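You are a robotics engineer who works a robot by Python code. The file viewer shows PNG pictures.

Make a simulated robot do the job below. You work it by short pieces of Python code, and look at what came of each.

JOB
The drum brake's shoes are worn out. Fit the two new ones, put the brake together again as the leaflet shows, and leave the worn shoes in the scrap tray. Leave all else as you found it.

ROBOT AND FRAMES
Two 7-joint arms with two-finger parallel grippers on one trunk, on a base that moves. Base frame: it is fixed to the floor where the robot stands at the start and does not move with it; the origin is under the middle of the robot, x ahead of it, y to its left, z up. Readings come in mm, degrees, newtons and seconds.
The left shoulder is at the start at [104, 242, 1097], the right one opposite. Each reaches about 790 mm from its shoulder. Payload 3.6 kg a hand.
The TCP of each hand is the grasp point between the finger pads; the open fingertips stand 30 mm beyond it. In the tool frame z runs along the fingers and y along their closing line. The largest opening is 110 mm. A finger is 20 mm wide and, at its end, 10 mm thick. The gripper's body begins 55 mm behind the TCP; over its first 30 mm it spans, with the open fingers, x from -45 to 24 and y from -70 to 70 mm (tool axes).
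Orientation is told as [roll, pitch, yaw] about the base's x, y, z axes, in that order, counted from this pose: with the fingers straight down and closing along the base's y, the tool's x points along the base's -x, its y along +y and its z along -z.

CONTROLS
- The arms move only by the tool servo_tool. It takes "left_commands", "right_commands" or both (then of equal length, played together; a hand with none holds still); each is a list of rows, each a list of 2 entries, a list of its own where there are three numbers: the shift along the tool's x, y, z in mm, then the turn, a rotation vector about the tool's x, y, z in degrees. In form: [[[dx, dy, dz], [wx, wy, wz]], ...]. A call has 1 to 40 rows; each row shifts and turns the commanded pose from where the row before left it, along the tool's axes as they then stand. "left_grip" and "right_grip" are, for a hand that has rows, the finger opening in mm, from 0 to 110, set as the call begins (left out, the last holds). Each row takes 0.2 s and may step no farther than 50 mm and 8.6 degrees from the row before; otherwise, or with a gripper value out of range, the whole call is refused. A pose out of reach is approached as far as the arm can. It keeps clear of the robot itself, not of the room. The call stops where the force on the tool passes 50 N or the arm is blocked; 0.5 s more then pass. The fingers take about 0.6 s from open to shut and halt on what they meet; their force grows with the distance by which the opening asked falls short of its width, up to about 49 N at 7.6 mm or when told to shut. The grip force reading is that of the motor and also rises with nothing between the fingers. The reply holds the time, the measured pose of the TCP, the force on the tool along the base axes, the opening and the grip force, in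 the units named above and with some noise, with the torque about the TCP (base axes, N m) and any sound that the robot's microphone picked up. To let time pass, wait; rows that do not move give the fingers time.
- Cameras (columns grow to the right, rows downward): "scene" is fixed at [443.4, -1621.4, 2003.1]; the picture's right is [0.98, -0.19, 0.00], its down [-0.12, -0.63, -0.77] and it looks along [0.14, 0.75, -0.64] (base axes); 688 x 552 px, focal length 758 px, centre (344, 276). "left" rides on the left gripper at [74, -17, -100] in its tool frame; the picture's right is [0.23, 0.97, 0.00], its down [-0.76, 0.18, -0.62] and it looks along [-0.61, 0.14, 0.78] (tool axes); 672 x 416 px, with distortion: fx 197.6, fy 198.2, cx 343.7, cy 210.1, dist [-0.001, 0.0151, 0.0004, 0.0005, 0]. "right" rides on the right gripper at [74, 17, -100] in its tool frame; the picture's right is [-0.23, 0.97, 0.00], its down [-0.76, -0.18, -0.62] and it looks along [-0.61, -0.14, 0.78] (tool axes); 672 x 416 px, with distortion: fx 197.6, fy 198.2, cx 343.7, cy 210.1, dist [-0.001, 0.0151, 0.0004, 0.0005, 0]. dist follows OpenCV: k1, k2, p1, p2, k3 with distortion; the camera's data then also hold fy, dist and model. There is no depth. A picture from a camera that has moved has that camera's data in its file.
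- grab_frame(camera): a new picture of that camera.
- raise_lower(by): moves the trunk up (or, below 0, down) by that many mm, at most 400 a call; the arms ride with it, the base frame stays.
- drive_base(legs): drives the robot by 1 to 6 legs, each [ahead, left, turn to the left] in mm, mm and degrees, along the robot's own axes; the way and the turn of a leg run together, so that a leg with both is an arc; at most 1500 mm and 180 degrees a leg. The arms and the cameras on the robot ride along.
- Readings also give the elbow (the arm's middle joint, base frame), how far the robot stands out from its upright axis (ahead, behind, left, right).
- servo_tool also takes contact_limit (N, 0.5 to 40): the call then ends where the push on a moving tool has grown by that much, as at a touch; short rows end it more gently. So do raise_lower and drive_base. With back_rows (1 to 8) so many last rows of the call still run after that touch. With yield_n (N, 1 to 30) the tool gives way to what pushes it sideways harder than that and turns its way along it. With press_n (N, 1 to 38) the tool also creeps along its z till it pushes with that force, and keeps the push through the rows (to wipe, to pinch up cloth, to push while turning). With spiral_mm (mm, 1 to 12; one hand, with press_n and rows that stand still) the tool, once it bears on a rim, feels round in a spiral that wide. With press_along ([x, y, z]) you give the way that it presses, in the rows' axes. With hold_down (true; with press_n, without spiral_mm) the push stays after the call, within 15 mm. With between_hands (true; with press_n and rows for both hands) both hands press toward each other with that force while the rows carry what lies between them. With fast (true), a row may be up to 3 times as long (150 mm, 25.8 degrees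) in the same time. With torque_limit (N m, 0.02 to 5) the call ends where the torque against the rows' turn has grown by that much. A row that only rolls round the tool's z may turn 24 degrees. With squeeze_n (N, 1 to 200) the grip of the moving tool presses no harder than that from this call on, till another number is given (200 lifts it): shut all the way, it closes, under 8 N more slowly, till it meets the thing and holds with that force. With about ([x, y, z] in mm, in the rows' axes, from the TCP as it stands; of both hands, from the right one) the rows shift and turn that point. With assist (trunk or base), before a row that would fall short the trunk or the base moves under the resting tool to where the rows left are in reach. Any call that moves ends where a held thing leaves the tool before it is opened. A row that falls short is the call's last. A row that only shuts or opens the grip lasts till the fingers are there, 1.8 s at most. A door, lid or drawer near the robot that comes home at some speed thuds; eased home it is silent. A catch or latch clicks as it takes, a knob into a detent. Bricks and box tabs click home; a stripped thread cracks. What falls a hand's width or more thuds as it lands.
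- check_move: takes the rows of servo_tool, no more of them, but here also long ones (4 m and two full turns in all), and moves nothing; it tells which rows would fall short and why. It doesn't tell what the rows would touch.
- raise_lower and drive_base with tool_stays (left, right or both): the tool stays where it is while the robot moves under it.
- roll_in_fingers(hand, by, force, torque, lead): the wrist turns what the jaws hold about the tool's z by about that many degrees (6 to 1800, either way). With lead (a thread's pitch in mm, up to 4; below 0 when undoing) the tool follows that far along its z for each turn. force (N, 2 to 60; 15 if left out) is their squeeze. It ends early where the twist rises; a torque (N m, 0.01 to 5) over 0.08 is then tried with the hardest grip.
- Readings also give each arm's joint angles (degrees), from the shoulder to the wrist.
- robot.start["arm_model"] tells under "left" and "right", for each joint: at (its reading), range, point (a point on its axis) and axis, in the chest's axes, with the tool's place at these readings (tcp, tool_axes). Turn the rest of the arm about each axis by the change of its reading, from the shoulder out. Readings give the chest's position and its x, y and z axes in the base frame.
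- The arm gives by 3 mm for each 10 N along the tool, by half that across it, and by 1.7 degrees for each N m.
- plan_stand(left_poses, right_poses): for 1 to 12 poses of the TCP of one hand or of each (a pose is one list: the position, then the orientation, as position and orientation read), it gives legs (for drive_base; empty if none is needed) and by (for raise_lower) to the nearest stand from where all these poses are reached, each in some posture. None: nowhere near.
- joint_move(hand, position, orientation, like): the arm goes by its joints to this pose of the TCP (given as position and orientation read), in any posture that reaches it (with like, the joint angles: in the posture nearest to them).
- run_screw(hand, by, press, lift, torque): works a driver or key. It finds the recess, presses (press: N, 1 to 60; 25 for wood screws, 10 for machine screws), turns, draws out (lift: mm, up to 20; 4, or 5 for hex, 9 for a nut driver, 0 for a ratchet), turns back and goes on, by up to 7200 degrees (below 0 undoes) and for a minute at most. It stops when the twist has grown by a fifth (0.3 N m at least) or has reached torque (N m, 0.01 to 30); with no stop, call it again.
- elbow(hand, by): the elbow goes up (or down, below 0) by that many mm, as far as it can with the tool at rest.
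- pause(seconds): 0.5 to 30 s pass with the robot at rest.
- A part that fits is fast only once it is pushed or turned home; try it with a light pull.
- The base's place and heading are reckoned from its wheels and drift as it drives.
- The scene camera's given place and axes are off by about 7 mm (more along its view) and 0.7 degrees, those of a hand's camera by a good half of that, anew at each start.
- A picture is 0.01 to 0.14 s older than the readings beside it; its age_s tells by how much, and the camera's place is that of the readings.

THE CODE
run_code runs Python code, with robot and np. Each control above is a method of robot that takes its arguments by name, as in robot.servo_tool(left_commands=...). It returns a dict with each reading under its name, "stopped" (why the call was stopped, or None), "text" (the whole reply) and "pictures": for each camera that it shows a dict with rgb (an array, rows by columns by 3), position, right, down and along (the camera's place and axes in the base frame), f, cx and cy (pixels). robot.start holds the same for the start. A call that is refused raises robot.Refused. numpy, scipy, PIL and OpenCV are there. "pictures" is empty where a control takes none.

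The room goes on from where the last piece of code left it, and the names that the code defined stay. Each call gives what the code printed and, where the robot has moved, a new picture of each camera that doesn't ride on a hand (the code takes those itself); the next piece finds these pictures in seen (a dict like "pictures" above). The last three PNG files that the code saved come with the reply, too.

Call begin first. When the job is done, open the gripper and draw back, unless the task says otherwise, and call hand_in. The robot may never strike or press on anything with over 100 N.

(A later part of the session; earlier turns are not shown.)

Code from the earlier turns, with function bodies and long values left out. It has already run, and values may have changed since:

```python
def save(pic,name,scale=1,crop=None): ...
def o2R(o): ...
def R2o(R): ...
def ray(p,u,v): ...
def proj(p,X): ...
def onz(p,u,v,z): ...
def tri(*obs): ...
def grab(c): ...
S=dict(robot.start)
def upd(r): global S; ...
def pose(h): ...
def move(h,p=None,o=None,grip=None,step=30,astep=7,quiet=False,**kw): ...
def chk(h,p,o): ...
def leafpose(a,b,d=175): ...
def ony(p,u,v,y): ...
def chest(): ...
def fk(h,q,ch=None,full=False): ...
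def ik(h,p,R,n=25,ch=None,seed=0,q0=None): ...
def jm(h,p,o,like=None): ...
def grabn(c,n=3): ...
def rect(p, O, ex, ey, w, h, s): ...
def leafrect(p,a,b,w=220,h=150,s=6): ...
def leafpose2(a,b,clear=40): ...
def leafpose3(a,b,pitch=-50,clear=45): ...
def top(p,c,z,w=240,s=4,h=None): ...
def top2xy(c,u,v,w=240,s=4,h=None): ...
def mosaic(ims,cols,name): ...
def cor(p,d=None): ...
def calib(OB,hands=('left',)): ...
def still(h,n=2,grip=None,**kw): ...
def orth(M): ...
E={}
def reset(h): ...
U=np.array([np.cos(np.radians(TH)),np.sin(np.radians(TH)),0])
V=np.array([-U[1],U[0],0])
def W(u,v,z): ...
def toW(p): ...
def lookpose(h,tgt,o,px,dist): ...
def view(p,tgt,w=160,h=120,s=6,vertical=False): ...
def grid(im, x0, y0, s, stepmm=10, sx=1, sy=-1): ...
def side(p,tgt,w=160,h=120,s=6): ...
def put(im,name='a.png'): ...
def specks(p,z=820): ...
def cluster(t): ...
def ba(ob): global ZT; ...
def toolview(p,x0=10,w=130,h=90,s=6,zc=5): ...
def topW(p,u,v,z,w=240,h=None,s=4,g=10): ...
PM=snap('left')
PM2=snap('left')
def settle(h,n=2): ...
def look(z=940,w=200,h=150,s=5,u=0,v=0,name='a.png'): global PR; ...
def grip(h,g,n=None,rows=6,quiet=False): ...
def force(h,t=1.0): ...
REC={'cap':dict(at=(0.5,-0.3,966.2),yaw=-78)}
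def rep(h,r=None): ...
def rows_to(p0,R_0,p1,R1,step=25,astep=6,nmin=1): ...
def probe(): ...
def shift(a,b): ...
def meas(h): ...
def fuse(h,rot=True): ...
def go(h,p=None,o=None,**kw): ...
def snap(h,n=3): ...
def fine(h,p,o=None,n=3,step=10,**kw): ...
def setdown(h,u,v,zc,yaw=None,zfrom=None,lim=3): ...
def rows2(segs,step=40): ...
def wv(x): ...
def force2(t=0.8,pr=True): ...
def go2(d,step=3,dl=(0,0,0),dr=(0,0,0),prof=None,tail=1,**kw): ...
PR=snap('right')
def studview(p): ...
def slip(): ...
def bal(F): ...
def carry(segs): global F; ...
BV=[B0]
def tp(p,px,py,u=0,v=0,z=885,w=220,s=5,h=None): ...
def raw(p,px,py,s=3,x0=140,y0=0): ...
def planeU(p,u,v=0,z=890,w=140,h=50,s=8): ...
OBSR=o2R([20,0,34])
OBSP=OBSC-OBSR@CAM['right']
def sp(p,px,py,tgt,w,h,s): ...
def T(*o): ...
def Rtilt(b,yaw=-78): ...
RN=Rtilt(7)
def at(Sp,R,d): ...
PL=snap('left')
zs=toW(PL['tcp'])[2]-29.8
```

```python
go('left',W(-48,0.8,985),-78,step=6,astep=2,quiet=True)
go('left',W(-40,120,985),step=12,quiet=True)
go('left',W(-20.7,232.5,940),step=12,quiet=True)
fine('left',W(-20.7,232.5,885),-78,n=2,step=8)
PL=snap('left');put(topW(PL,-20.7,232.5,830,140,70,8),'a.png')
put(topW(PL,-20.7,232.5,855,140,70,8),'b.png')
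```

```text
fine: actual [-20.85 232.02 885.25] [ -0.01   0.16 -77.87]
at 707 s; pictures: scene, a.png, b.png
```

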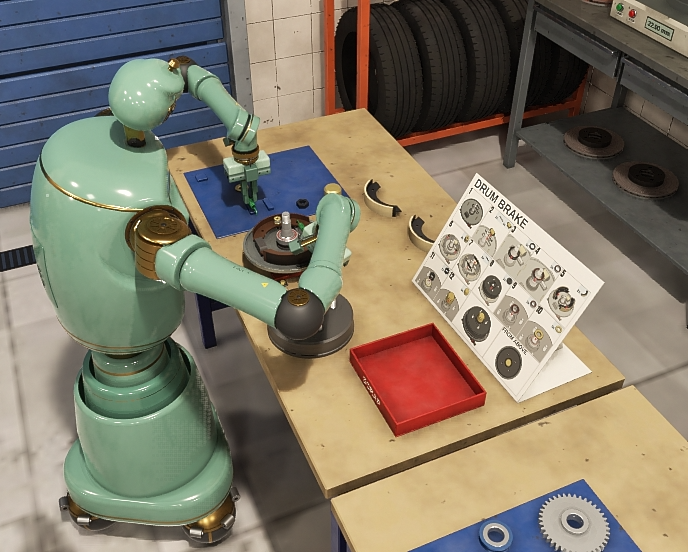

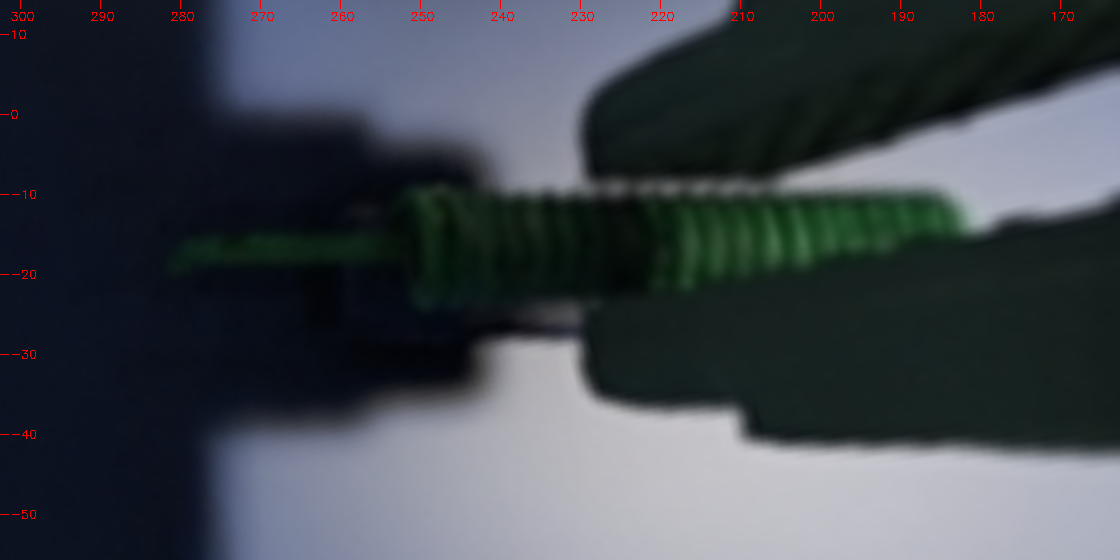

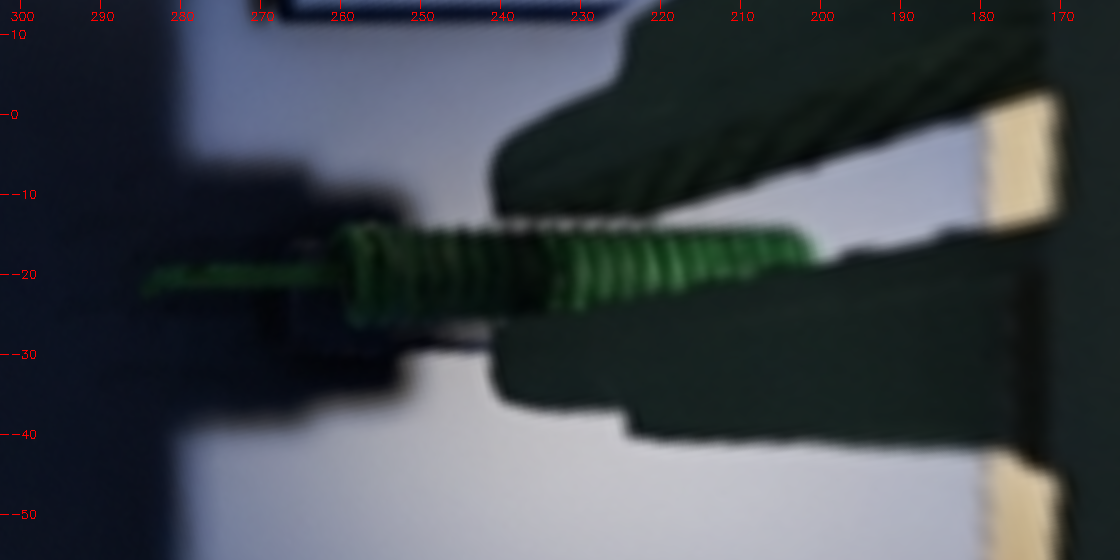

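```python
go('left',W(-20.2,233,874),step=3,quiet=True)
r=go('left',W(-20.2,233,855),step=1,contact_limit=2.5);force('left')
PL=snap('left');put(topW(PL,-20.7,232.5,toW(PL['tcp'])[2]-30,140,70,8),'a.png')
```

```text
left est [-20.18 232.9  872.88] rd [-19.77 233.1  873.1 ] [  0.    0.1 -77.8] F [-0.75 -0.66 -1.  ] gap 11.3 gf 45.1
   | stopped in row 4 (left hand): the force on the tool changed by as much as was asked; the commanded pose now lies on the row's line, as far along as the tool got
  F(u,v,z) [-0.27  0.67 -0.9 ] T [ 0.03 -0.03 -0.01] W [-19.67 233.08 873.1 ] gap 11.3
at 710 s; pictures: scene, a.png
```

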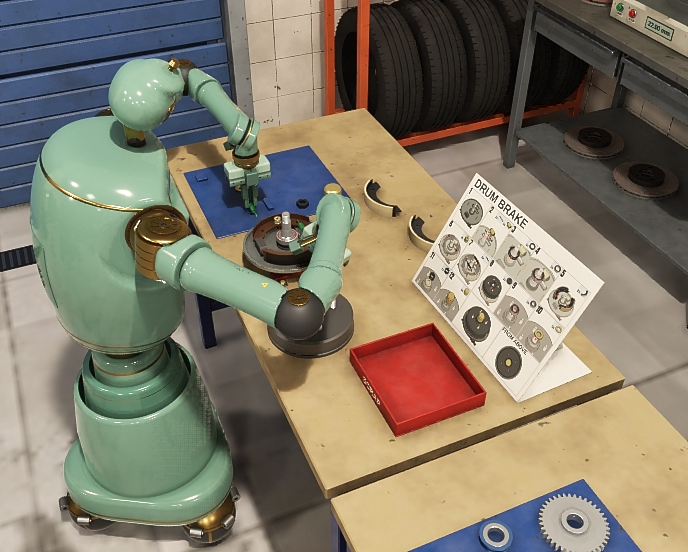

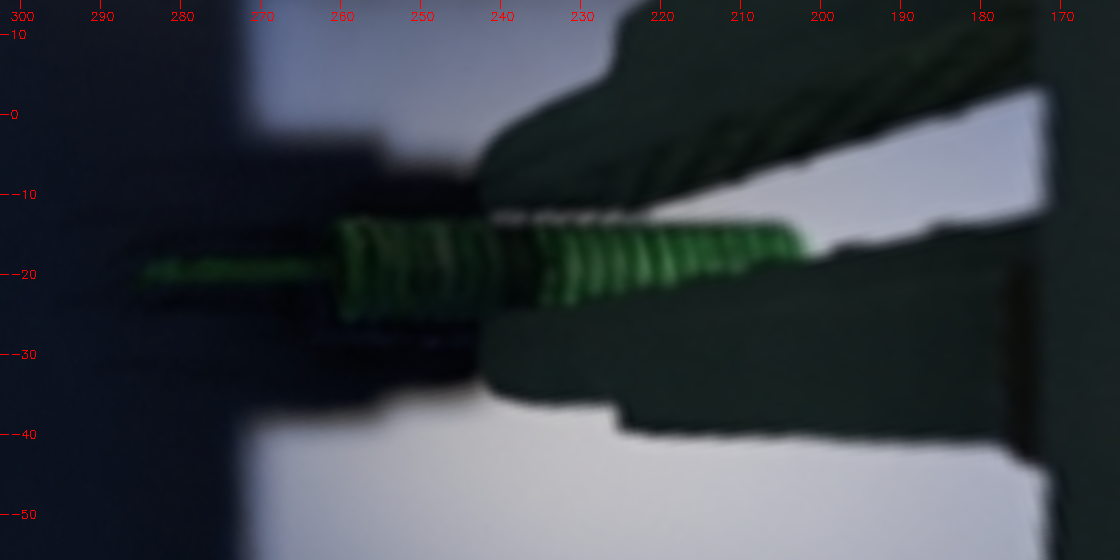

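```python
go('left',d=[0,0,-1.5],step=0.7,dofuse=False,contact_limit=6);force('left')
print(toW(tri(tp(PM2,(340-257.3)*6,(80-38.3)*6,0,260,827,160,6),tp(PM,(520-259)*2.6,(260-39.7)*2.6,50,310,822,420,2.6))[0]))
put(planeU(BV[2],-20.5-7.5,232,830,140,50,8))
```

```text
left est [-20.18 232.9  871.38] rd [-19.52 232.34 871.8 ] [  0.    0.2 -77.8] F [-0.63  1.36  2.6 ] gap 11.3 gf 45.0
  F(u,v,z) [-0.66  0.24  2.3 ] T [0.03 0.03 0.02] W [-19.42 232.32 871.8 ] gap 11.3
[ 36.25 260.51 836.98]
at 712 s; pictures: scene, a.png
```

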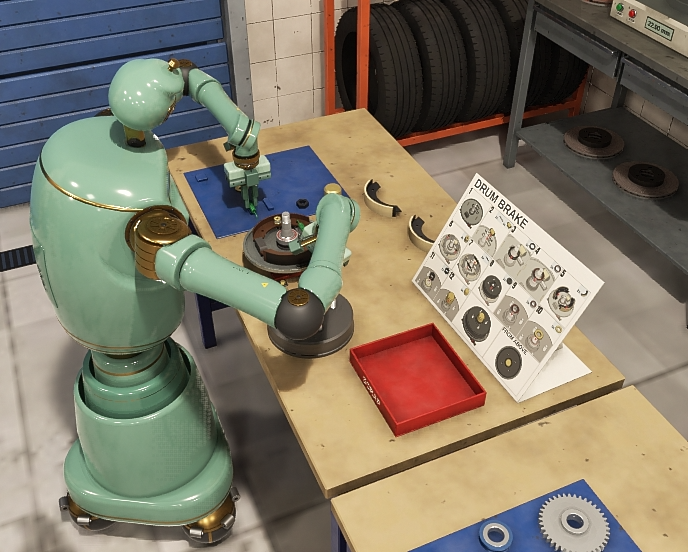

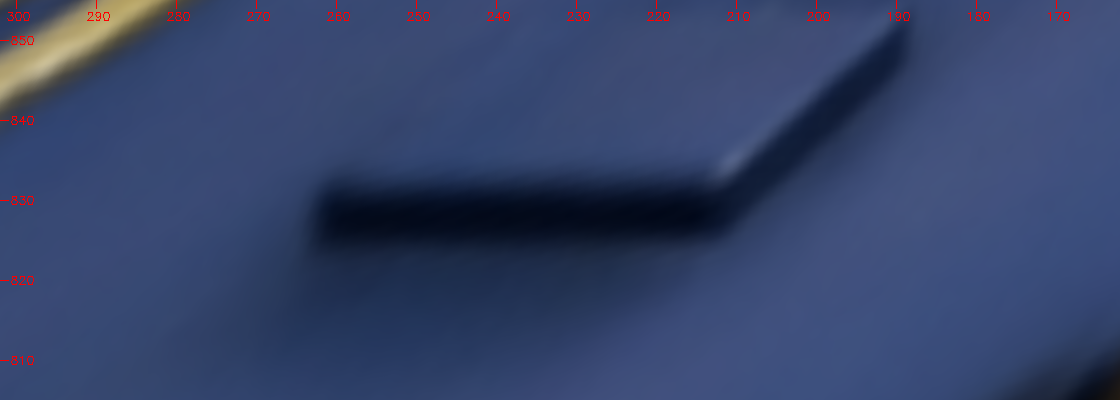

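```python
go('left',d=[0,0,0.6],dofuse=False,quiet=True)
REC['spN']['mat']=toW(meas('left')[0])
grip('left',22,rows=3)
go('left',d=[0,0,30],step=6,quiet=True)
PL=snap('left');put(topW(PL,-20.7,232.5,839,140,70,8),'a.png')
go('left',W(-20,232,985),step=20,quiet=True)
go('left',W(40,100,1000),step=20,quiet=True,grip=15)
RF=Rtilt(0);SF=W(45.9,0.9,896.3)
go('left',W(46,0.9,1000),step=20,quiet=True)
fine('left',at(SF,RF,-16),RF,n=2,step=8)
look(905,130,130,7,u=20,name='b.png')
PL=snap('left');put(topW(PL,46,0,896.3,140,70,8),'c.png')
```

```text
left est [-20.18 232.9  871.98] rd [-20.08 233.07 872.5 ] [ -0.1   0.3 -77.9] F [0.2  0.47 0.4 ] gap 22.5 gf 0.0
fine: actual [ 45.55   1.03 942.77] [ -0.06   0.24 -77.9 ]
at 726 s; pictures: scene, a.png, b.png, c.png
```

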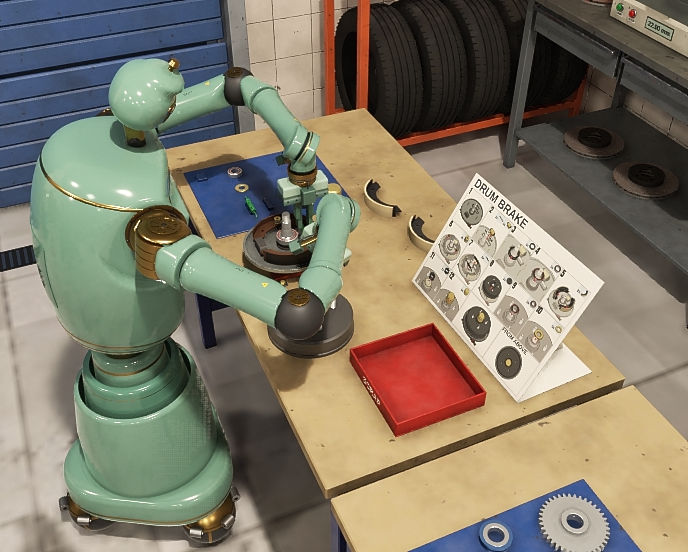

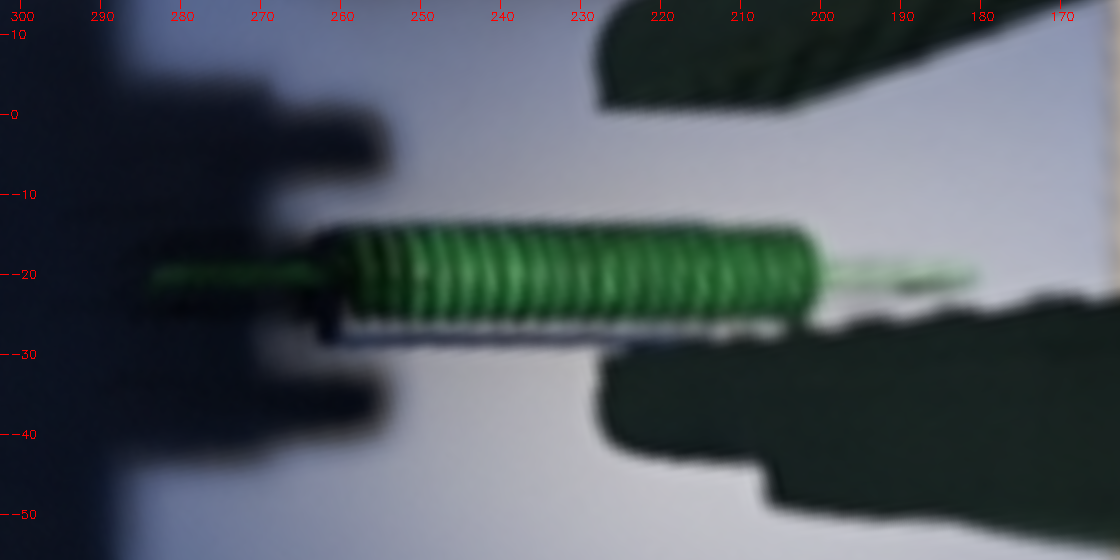

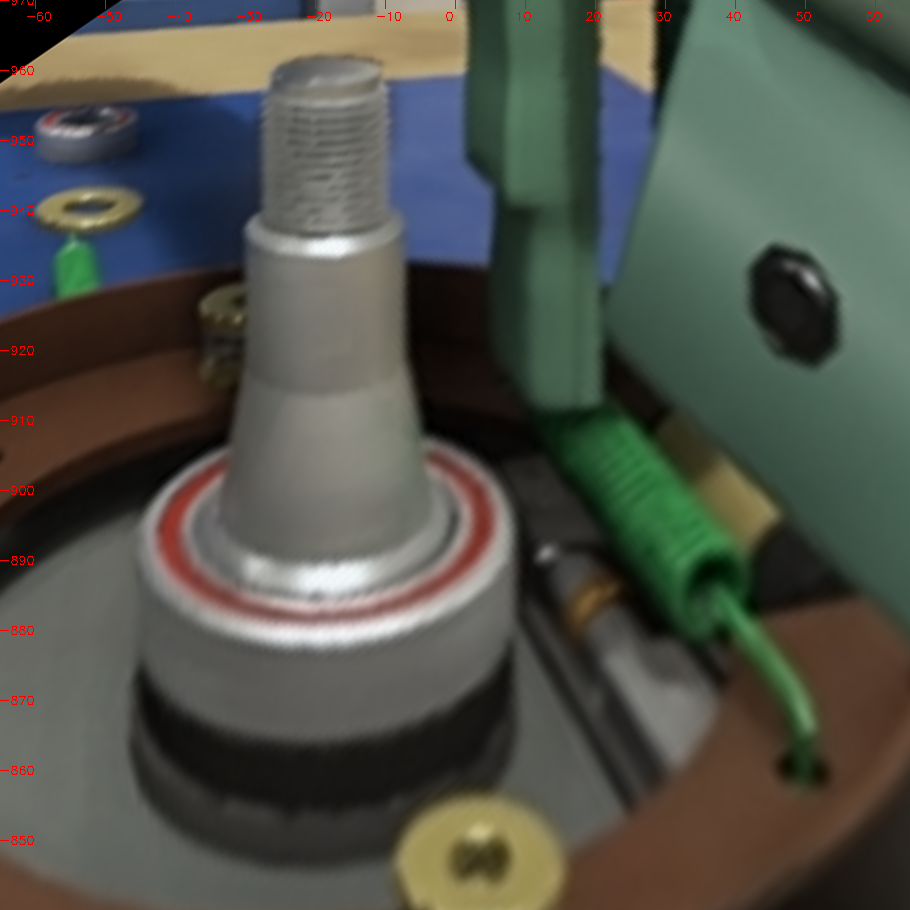

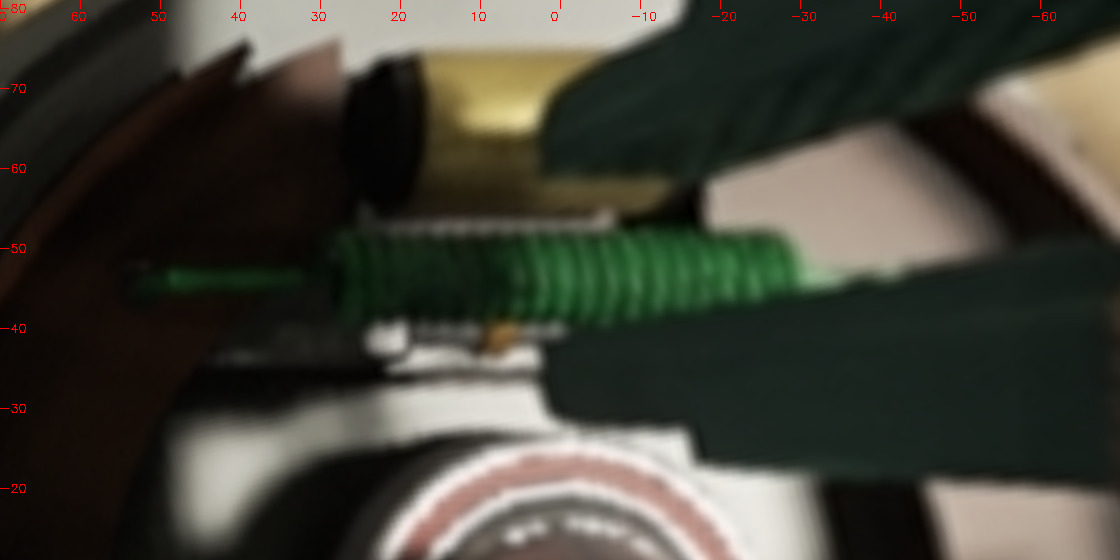

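```python
SF=W(46.3,0.9,896.3)
r=go('left',at(SF,RF,4),step=1,contact_limit=2.5);force('left')
d=30-(RF.T@(SF-meas('left')[0]))[2];print('depth past axis',d)
go('left',d=[0,0,0.4],dofuse=False,quiet=True)
grip('left',0,45);force('left')
look(905,130,130,7,u=20,name='a.png')
REC['spF']=dict(at=toW(meas('left')[0]),cmd=toW(E['left']['p']),R=RF,pic=snap('left'),picR=PR)
```

```text
left est [ 46.18   0.91 927.21] rd [ 47.11   1.34 926.9 ] [  0.    0.2 -77.9] F [ 0.22 -0.87  1.7 ] gap 15.8 gf 0.0
   | stopped in row 18 (left hand): the force on the tool changed by as much as was asked; the commanded pose now lies on the row's line, as far along as the tool got
  F(u,v,z) [ 0.19 -0.55  1.7 ] T [-0.01 -0.03 -0.01] W [ 47.11   1.34 926.9 ] gap 15.8
depth past axis -0.8925358399625338
left est [ 46.18   0.91 927.61] rd [ 46.48   1.26 927.2 ] [ -0.1   0.3 -77.9] F [-0.44 -0.62  0.7 ] gap 11.4 gf 49.1
  F(u,v,z) [-0.39 -1.35  0.3 ] T [-0.03  0.02  0.01] W [ 46.48   1.26 927.2 ] gap 11.4
at 734 s; pictures: scene, a.png
```

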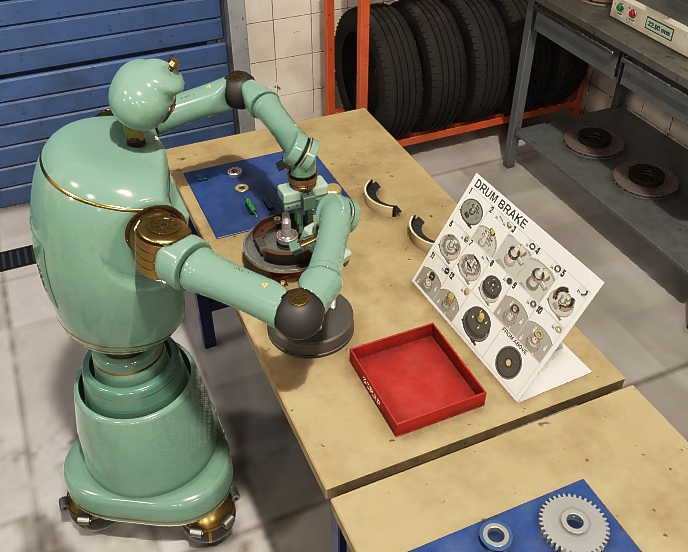

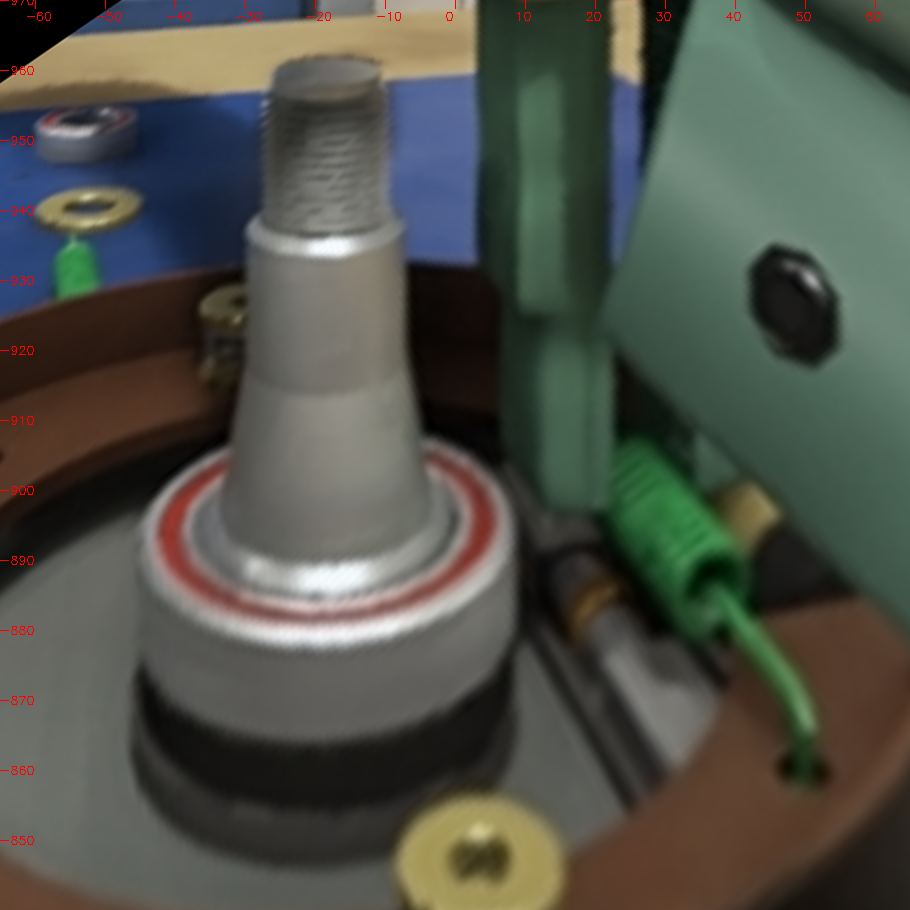

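```python
for i in range(4):
    r=go('left',d=[0,0,1.6],step=0.8,contact_limit=16,dofuse=False,quiet=True);rep('left')
    if r['stopped'] or S['left_ft_force'][2]<-15 or S['left_finger_gap']<10.5:break
look(905,130,130,7,u=20,name='b.png')
```

```text
left est [ 46.18   0.91 929.21] rd [ 46.58   1.24 927.2 ] [ -0.3   0.2 -77.8] F [-1.71 -0.35 -3.2 ] gap 11.4 gf 49.1
left est [ 46.18   0.91 930.81] rd [ 46.58   1.24 927.2 ] [ -0.3   0.2 -77.8] F [-3.47  0.02 -5.7 ] gap 11.4 gf 49.2
left est [ 46.18   0.91 932.41] rd [ 46.19   1.33 932.  ] [ -0.2   0.2 -77.8] F [-0.61 -0.48 -0.6 ] gap 11.4 gf 49.0
   | heard: pop
left est [ 46.18   0.91 934.01] rd [ 46.48   1.26 933.2 ] [ -0.2   0.2 -77.8] F [-0.1   0.02 -0.9 ] gap 11.4 gf 49.0
at 739 s; pictures: scene, b.png
```

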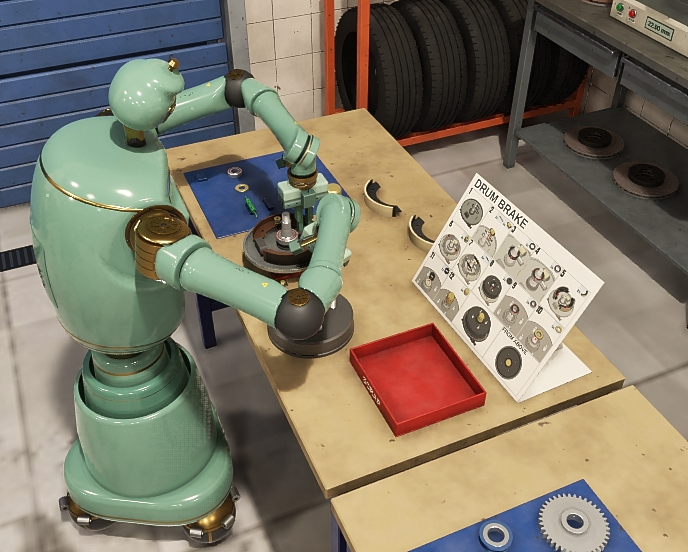

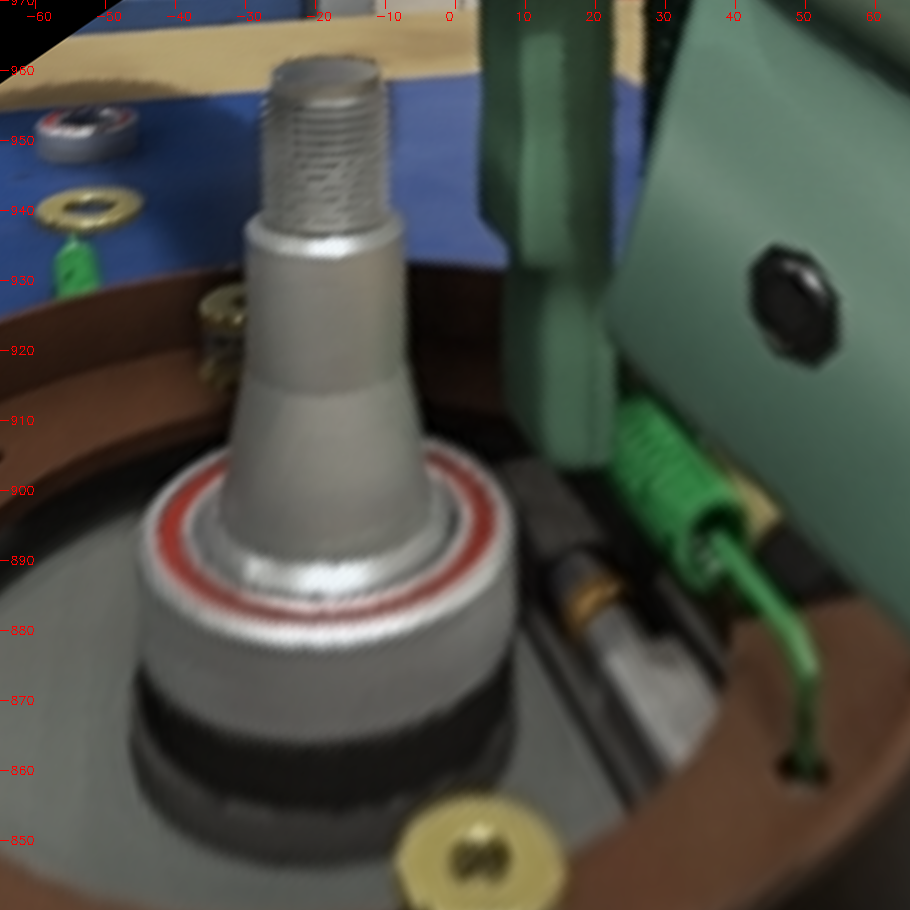

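```python
REC['spF']['out6']=(snap('left'),PR)
go('left',d=[0,0,10],step=2,contact_limit=5)
REC['spF']['out16']=(snap('left'),snap('right'))
go('left',W(48,0.9,985),step=6,quiet=True)
go('left',W(40,120,985),step=12,quiet=True)
go('left',W(29.5,236,940),step=12,quiet=True)
fine('left',W(29.5,236,885),-78,n=2,step=8)
PL=snap('left');put(topW(PL,30,232.5,833,140,70,8),'a.png')
put(topW(PM2,30,232.5,833,140,70,8),'b.png')
```

```text
left est [ 45.91   1.06 944.03] rd [ 45.08   2.38 943.5 ] [ -0.2   0.2 -77.9] F [-0.04  0.31 -0.8 ] gap 11.4 gf 49.4
fine: actual [ 28.98 236.06 884.3 ] [ -0.05   0.21 -77.85]
at 752 s; pictures: scene, a.png, b.png
```

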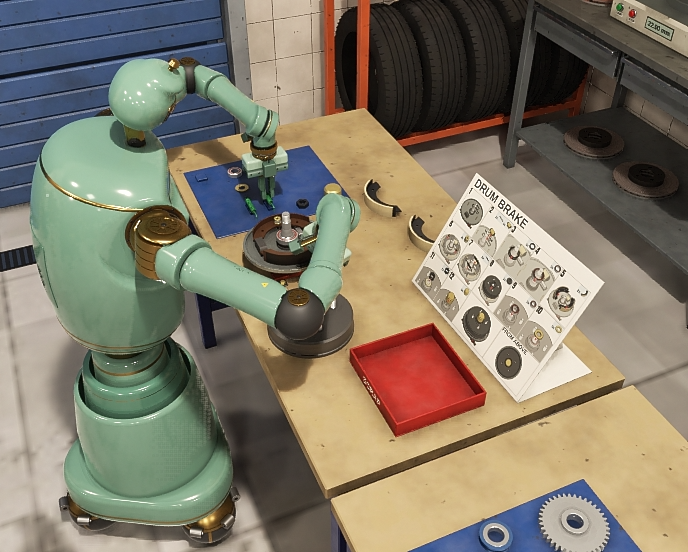

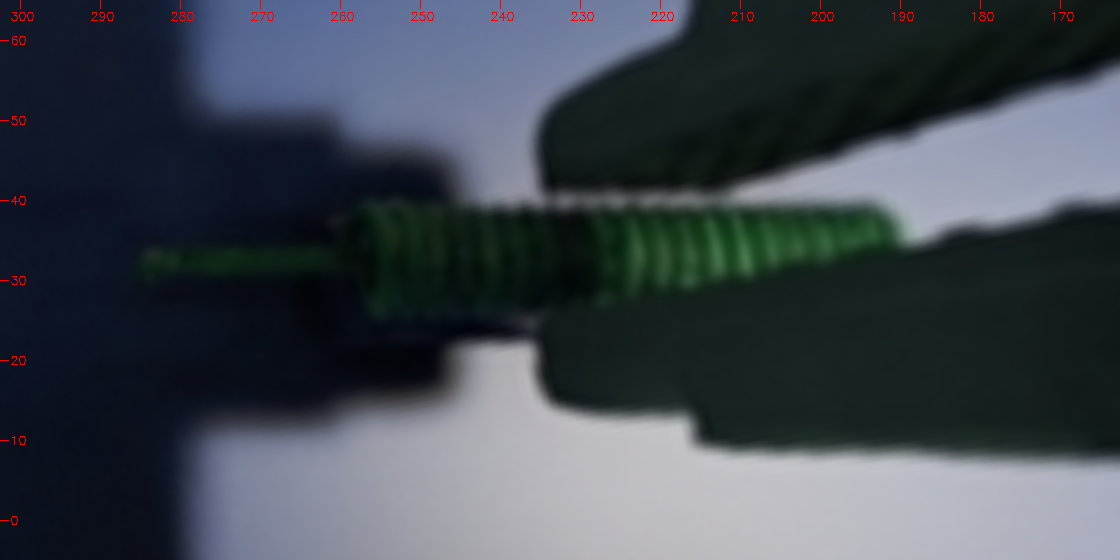

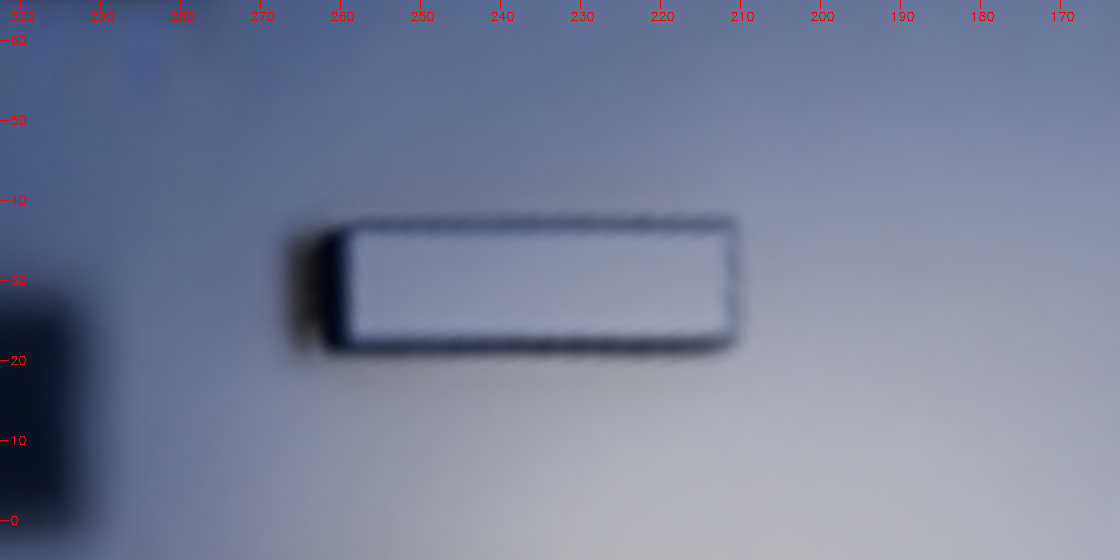

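```python
go('left',W(30,235,876),step=3,quiet=True)
r=go('left',W(30,235,862),step=1,contact_limit=3);force('left')
REC['spF']['mat']=toW(meas('left')[0])
if toW(E['left']['p'])[2]<874:
    grip('left',22,rows=3)
    go('left',d=[0,0,30],step=6,quiet=True)
    PL=snap('left');put(topW(PL,5,232.5,839,140,100,8),'a.png')
    go('left',W(20,200,970),step=20,quiet=True,grip=25)
    go('left',W(0.8,64.5,970),step=20,quiet=True)
    fine('left',W(0.8,64.5,945),-78,n=2,step=8)
    PL=snap('left');put(topW(PL,0,65,901.7,70,70,10),'b.png')
    put(topW(PL,0,0,889,200,200,5),'c.png')
```

```text
left est [ 30.12 235.24 872.97] rd [ 30.12 235.99 872.4 ] [ -0.1   0.2 -77.8] F [ 0.04 -0.31  1.  ] gap 11.4 gf 49.0
   | stopped in row 8 (left hand): the force on the tool changed by as much as was asked; the commanded pose now lies on the row's line, as far along as the tool got
  F(u,v,z) [ 0.61 -0.03 -0.2 ] T [0.03 0.01 0.  ] W [ 30.05 236.11 872.3 ] gap 11.4
left est [ 30.12 235.24 872.97] rd [ 30.23 236.48 872.3 ] [ -0.1   0.3 -77.8] F [-0.34 -0.13 -1.6 ] gap 22.2 gf 0.1
fine: actual [  0.96  65.06 945.16] [  0.3    0.03 -77.82]
at 766 s; pictures: scene, a.png, b.png, c.png
```

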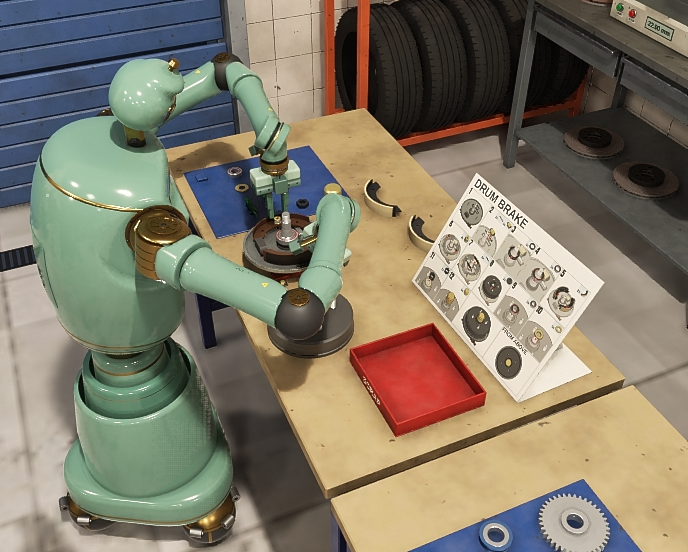

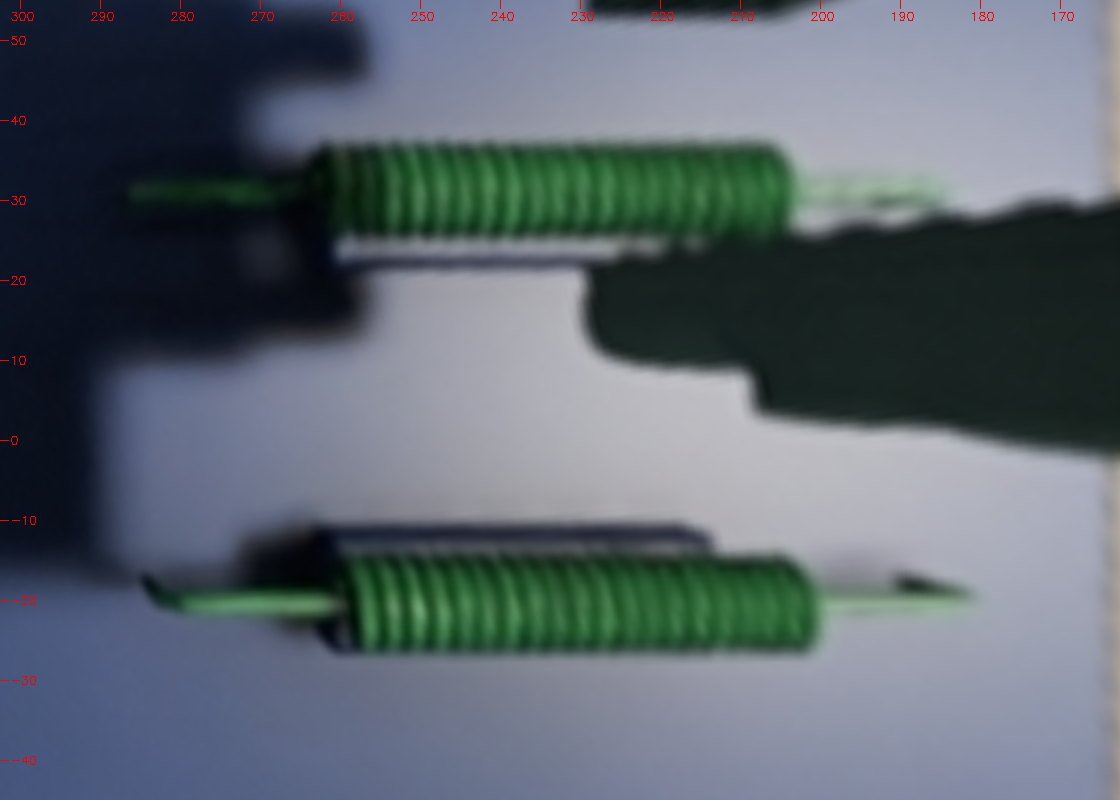

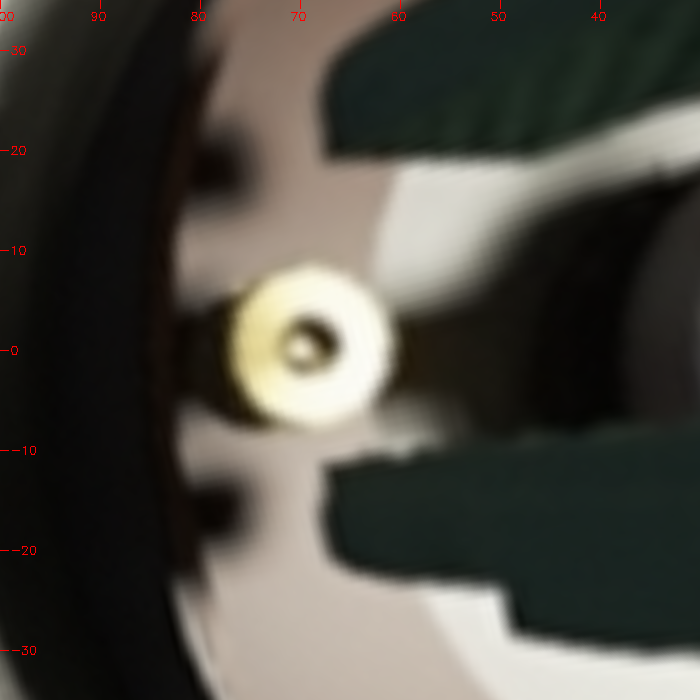

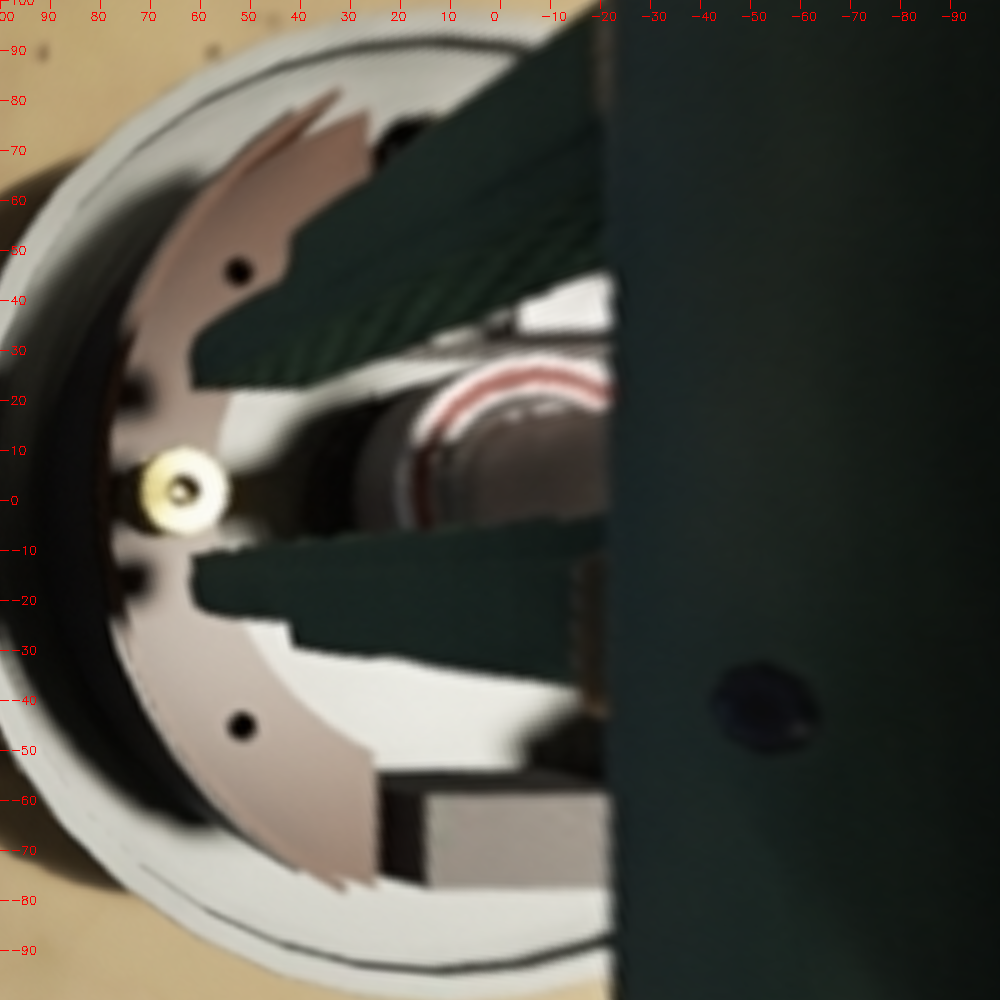

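```python
def pull(h,n=5,lim=16,mingap=5):
    for i in range(n):
        r=go(h,d=[0,0,1.6],step=0.8,contact_limit=lim,dofuse=False,quiet=True);rep(h)
        if r['stopped'] or S[h+'_ft_force'][2]<-lim+1 or S[h+'_finger_gap']<mingap or 'pop' in r['text']:break
    return r
r=go('left',W(0.5,65.5,921.5),step=1.5,contact_limit=3)
grip('left',0,35);force('left')
REC['cupL']=dict(at=toW(meas('left')[0]),cmd=toW(E['left']['p']),pic=snap('left'))
r=pull('left',5,13)
PL=snap('left');put(topW(PL,0,65,901.7,70,70,10),'b.png')
look(900,80,70,10,v=68)
```

```text
left est [  0.53  65.67 921.49] rd [  1.15  67.44 921.  ] [  0.3   0.1 -77.8] F [-0.57  0.22  0.1 ] gap 25.3 gf 0.0
left est [  0.53  65.67 921.49] rd [  0.83  66.89 921.4 ] [  0.    0.  -77.9] F [-1.5   1.14  1.2 ] gap 14.7 gf 32.5
  F(u,v,z) [-1.22  0.05  1.3 ] T [-0.02  0.   -0.01] W [  0.83  66.89 921.4 ] gap 14.7
left est [  0.53  65.67 923.09] rd [  0.94  66.97 921.4 ] [ -0.1  -0.1 -77.9] F [-1.86 -1.55 -0.2 ] gap 14.7 gf 32.2
left est [  0.53  65.67 924.69] rd [  0.92  66.87 921.4 ] [ -0.1   0.  -77.9] F [-2.56  0.44 -6.1 ] gap 14.7 gf 32.0
left est [  0.53  65.67 926.29] rd [  0.41  66.88 925.5 ] [ -0.2  -0.1 -77.9] F [-3.9   0.42 -0.9 ] gap 14.7 gf 32.3
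   | heard: pop
at 776 s; pictures: scene, b.png, a.png
```

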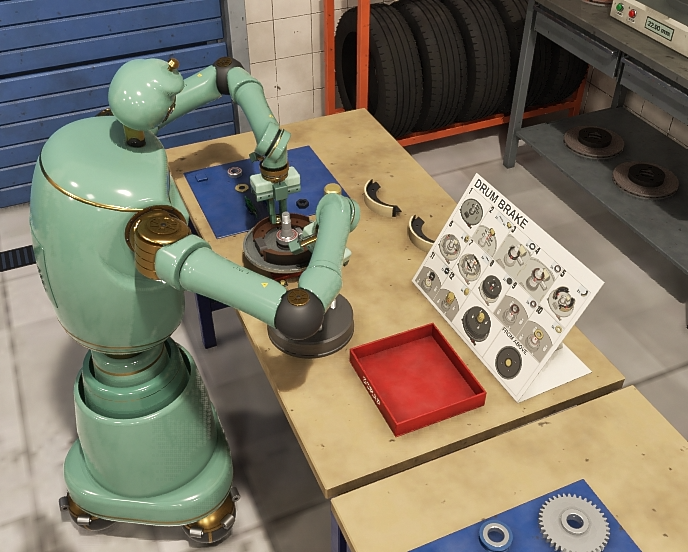

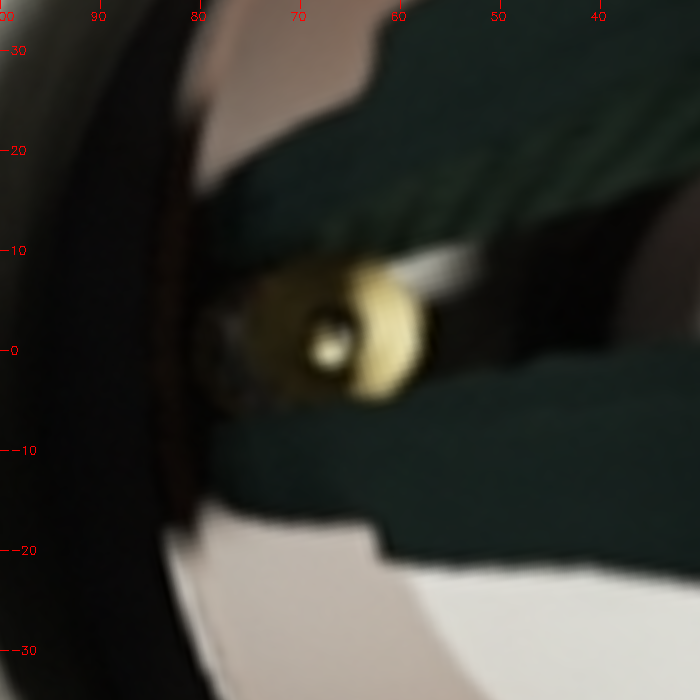

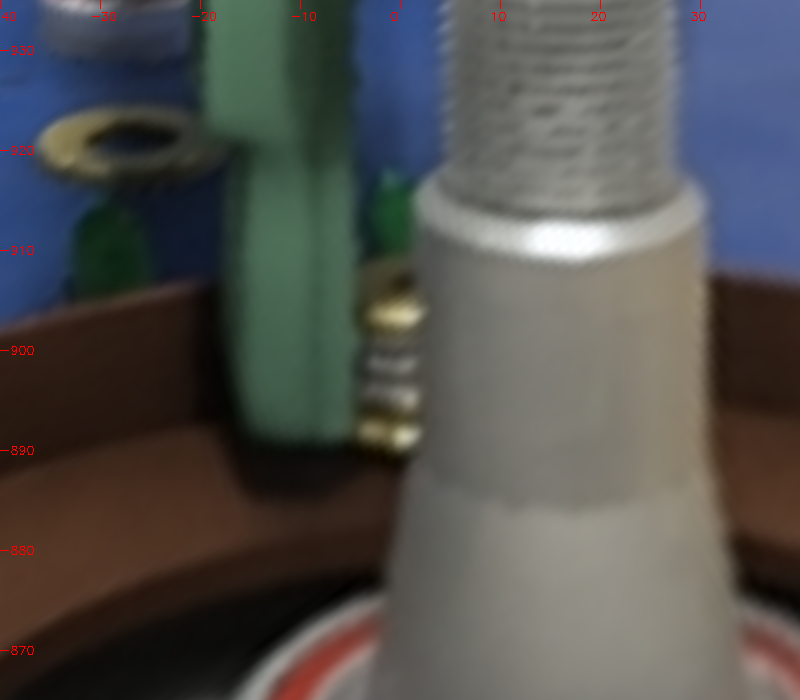

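```python
go('left',d=-0.5*U+[0,0,14],step=1.5,contact_limit=7)
REC['cupL']['out']=snap('left')
put(topW(REC['cupL']['out'],0,65,900,70,70,10),'b.png')
go('left',d=[0,0,30],step=8,quiet=True)
go('left',W(110,300,950),step=15,quiet=True)
r=setdown('left',110,300,857.5)
REC['cupL']['mat']=toW(meas('left')[0])
```

```text
left est [  0.33  65.98 940.19] rd [  1.91  67.68 940.  ] [  0.1   0.  -77.8] F [-0.68  0.15  0.  ] gap 14.7 gf 31.9
left est [110.29 300.28 857.27] rd [111.5  299.97 856.5 ] [  0.1   0.  -77.8] F [ 0.68 -0.15  2.1 ] gap 14.7 gf 31.9
   | stopped in row 10 (left hand): the force on the tool changed by as much as was asked; the commanded pose now lies on the row's line, as far along as the tool got
  F(u,v,z) [-0.39  0.08  1.4 ] T [ 0.01  0.02 -0.02] W [111.5  299.97 856.5 ] gap 14.7
at 791 s; pictures: scene, b.png
```

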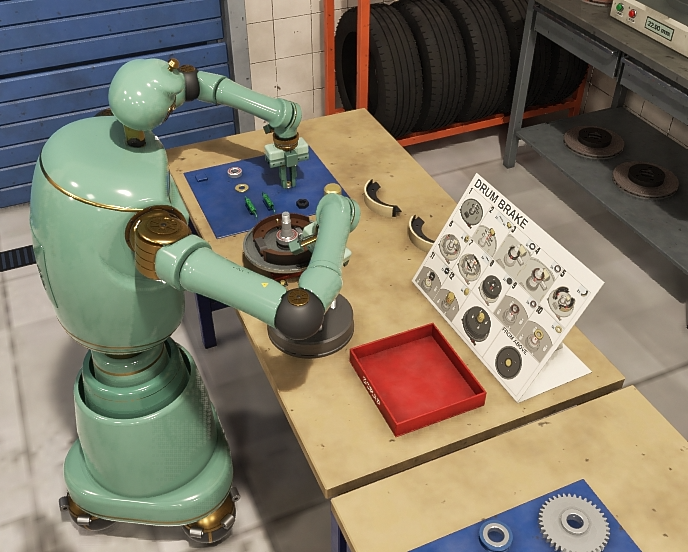

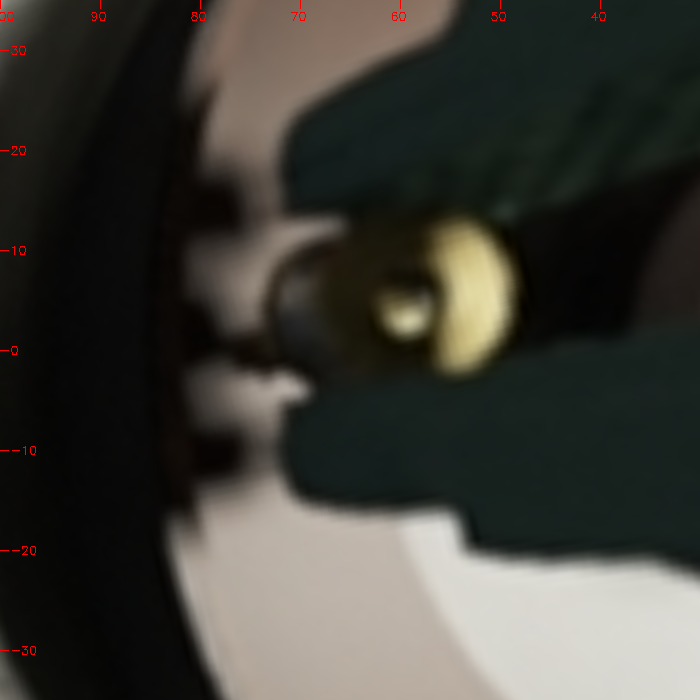

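```python
go('left',d=[0,0,0.4],dofuse=False,quiet=True)
grip('left',25,rows=3)
go('left',d=[0,0,30],step=6,quiet=True)
REC['cupL']['matpic']=snap('left')
go('left',W(90,250,1005),step=20,quiet=True)
OBSP1=OBSP.copy();OBSP2=OBSP-V*65+[0,0,25]
go('right',d=[0,0,35],step=10,quiet=True);fine('right',OBSP2,OBSR,n=2)
go('left',W(1,-63.5,1005),step=20,quiet=True)
fine('left',W(1,-63.5,945),-78,n=2,step=8)
PL=snap('left');put(topW(PL,0,-65,901.7,70,70,10),'b.png')
look(900,80,70,10,v=-67)
put(topW(REC['cupL']['matpic'],110,300,837.5,70,70,10),'c.png')
```

```text
left est [110.29 300.28 857.67] rd [111.81 299.5  856.8 ] [  0.1   0.  -77.8] F [ 0.2  -0.96 -0.1 ] gap 24.9 gf 0.0
fine: actual [  16.71 -225.91  937.5 ] [20.1   0.11 34.3 ]
fine: actual [  1.36 -63.38 945.35] [  0.07   0.02 -77.84]
at 810 s; pictures: scene, b.png, a.png, c.png
```

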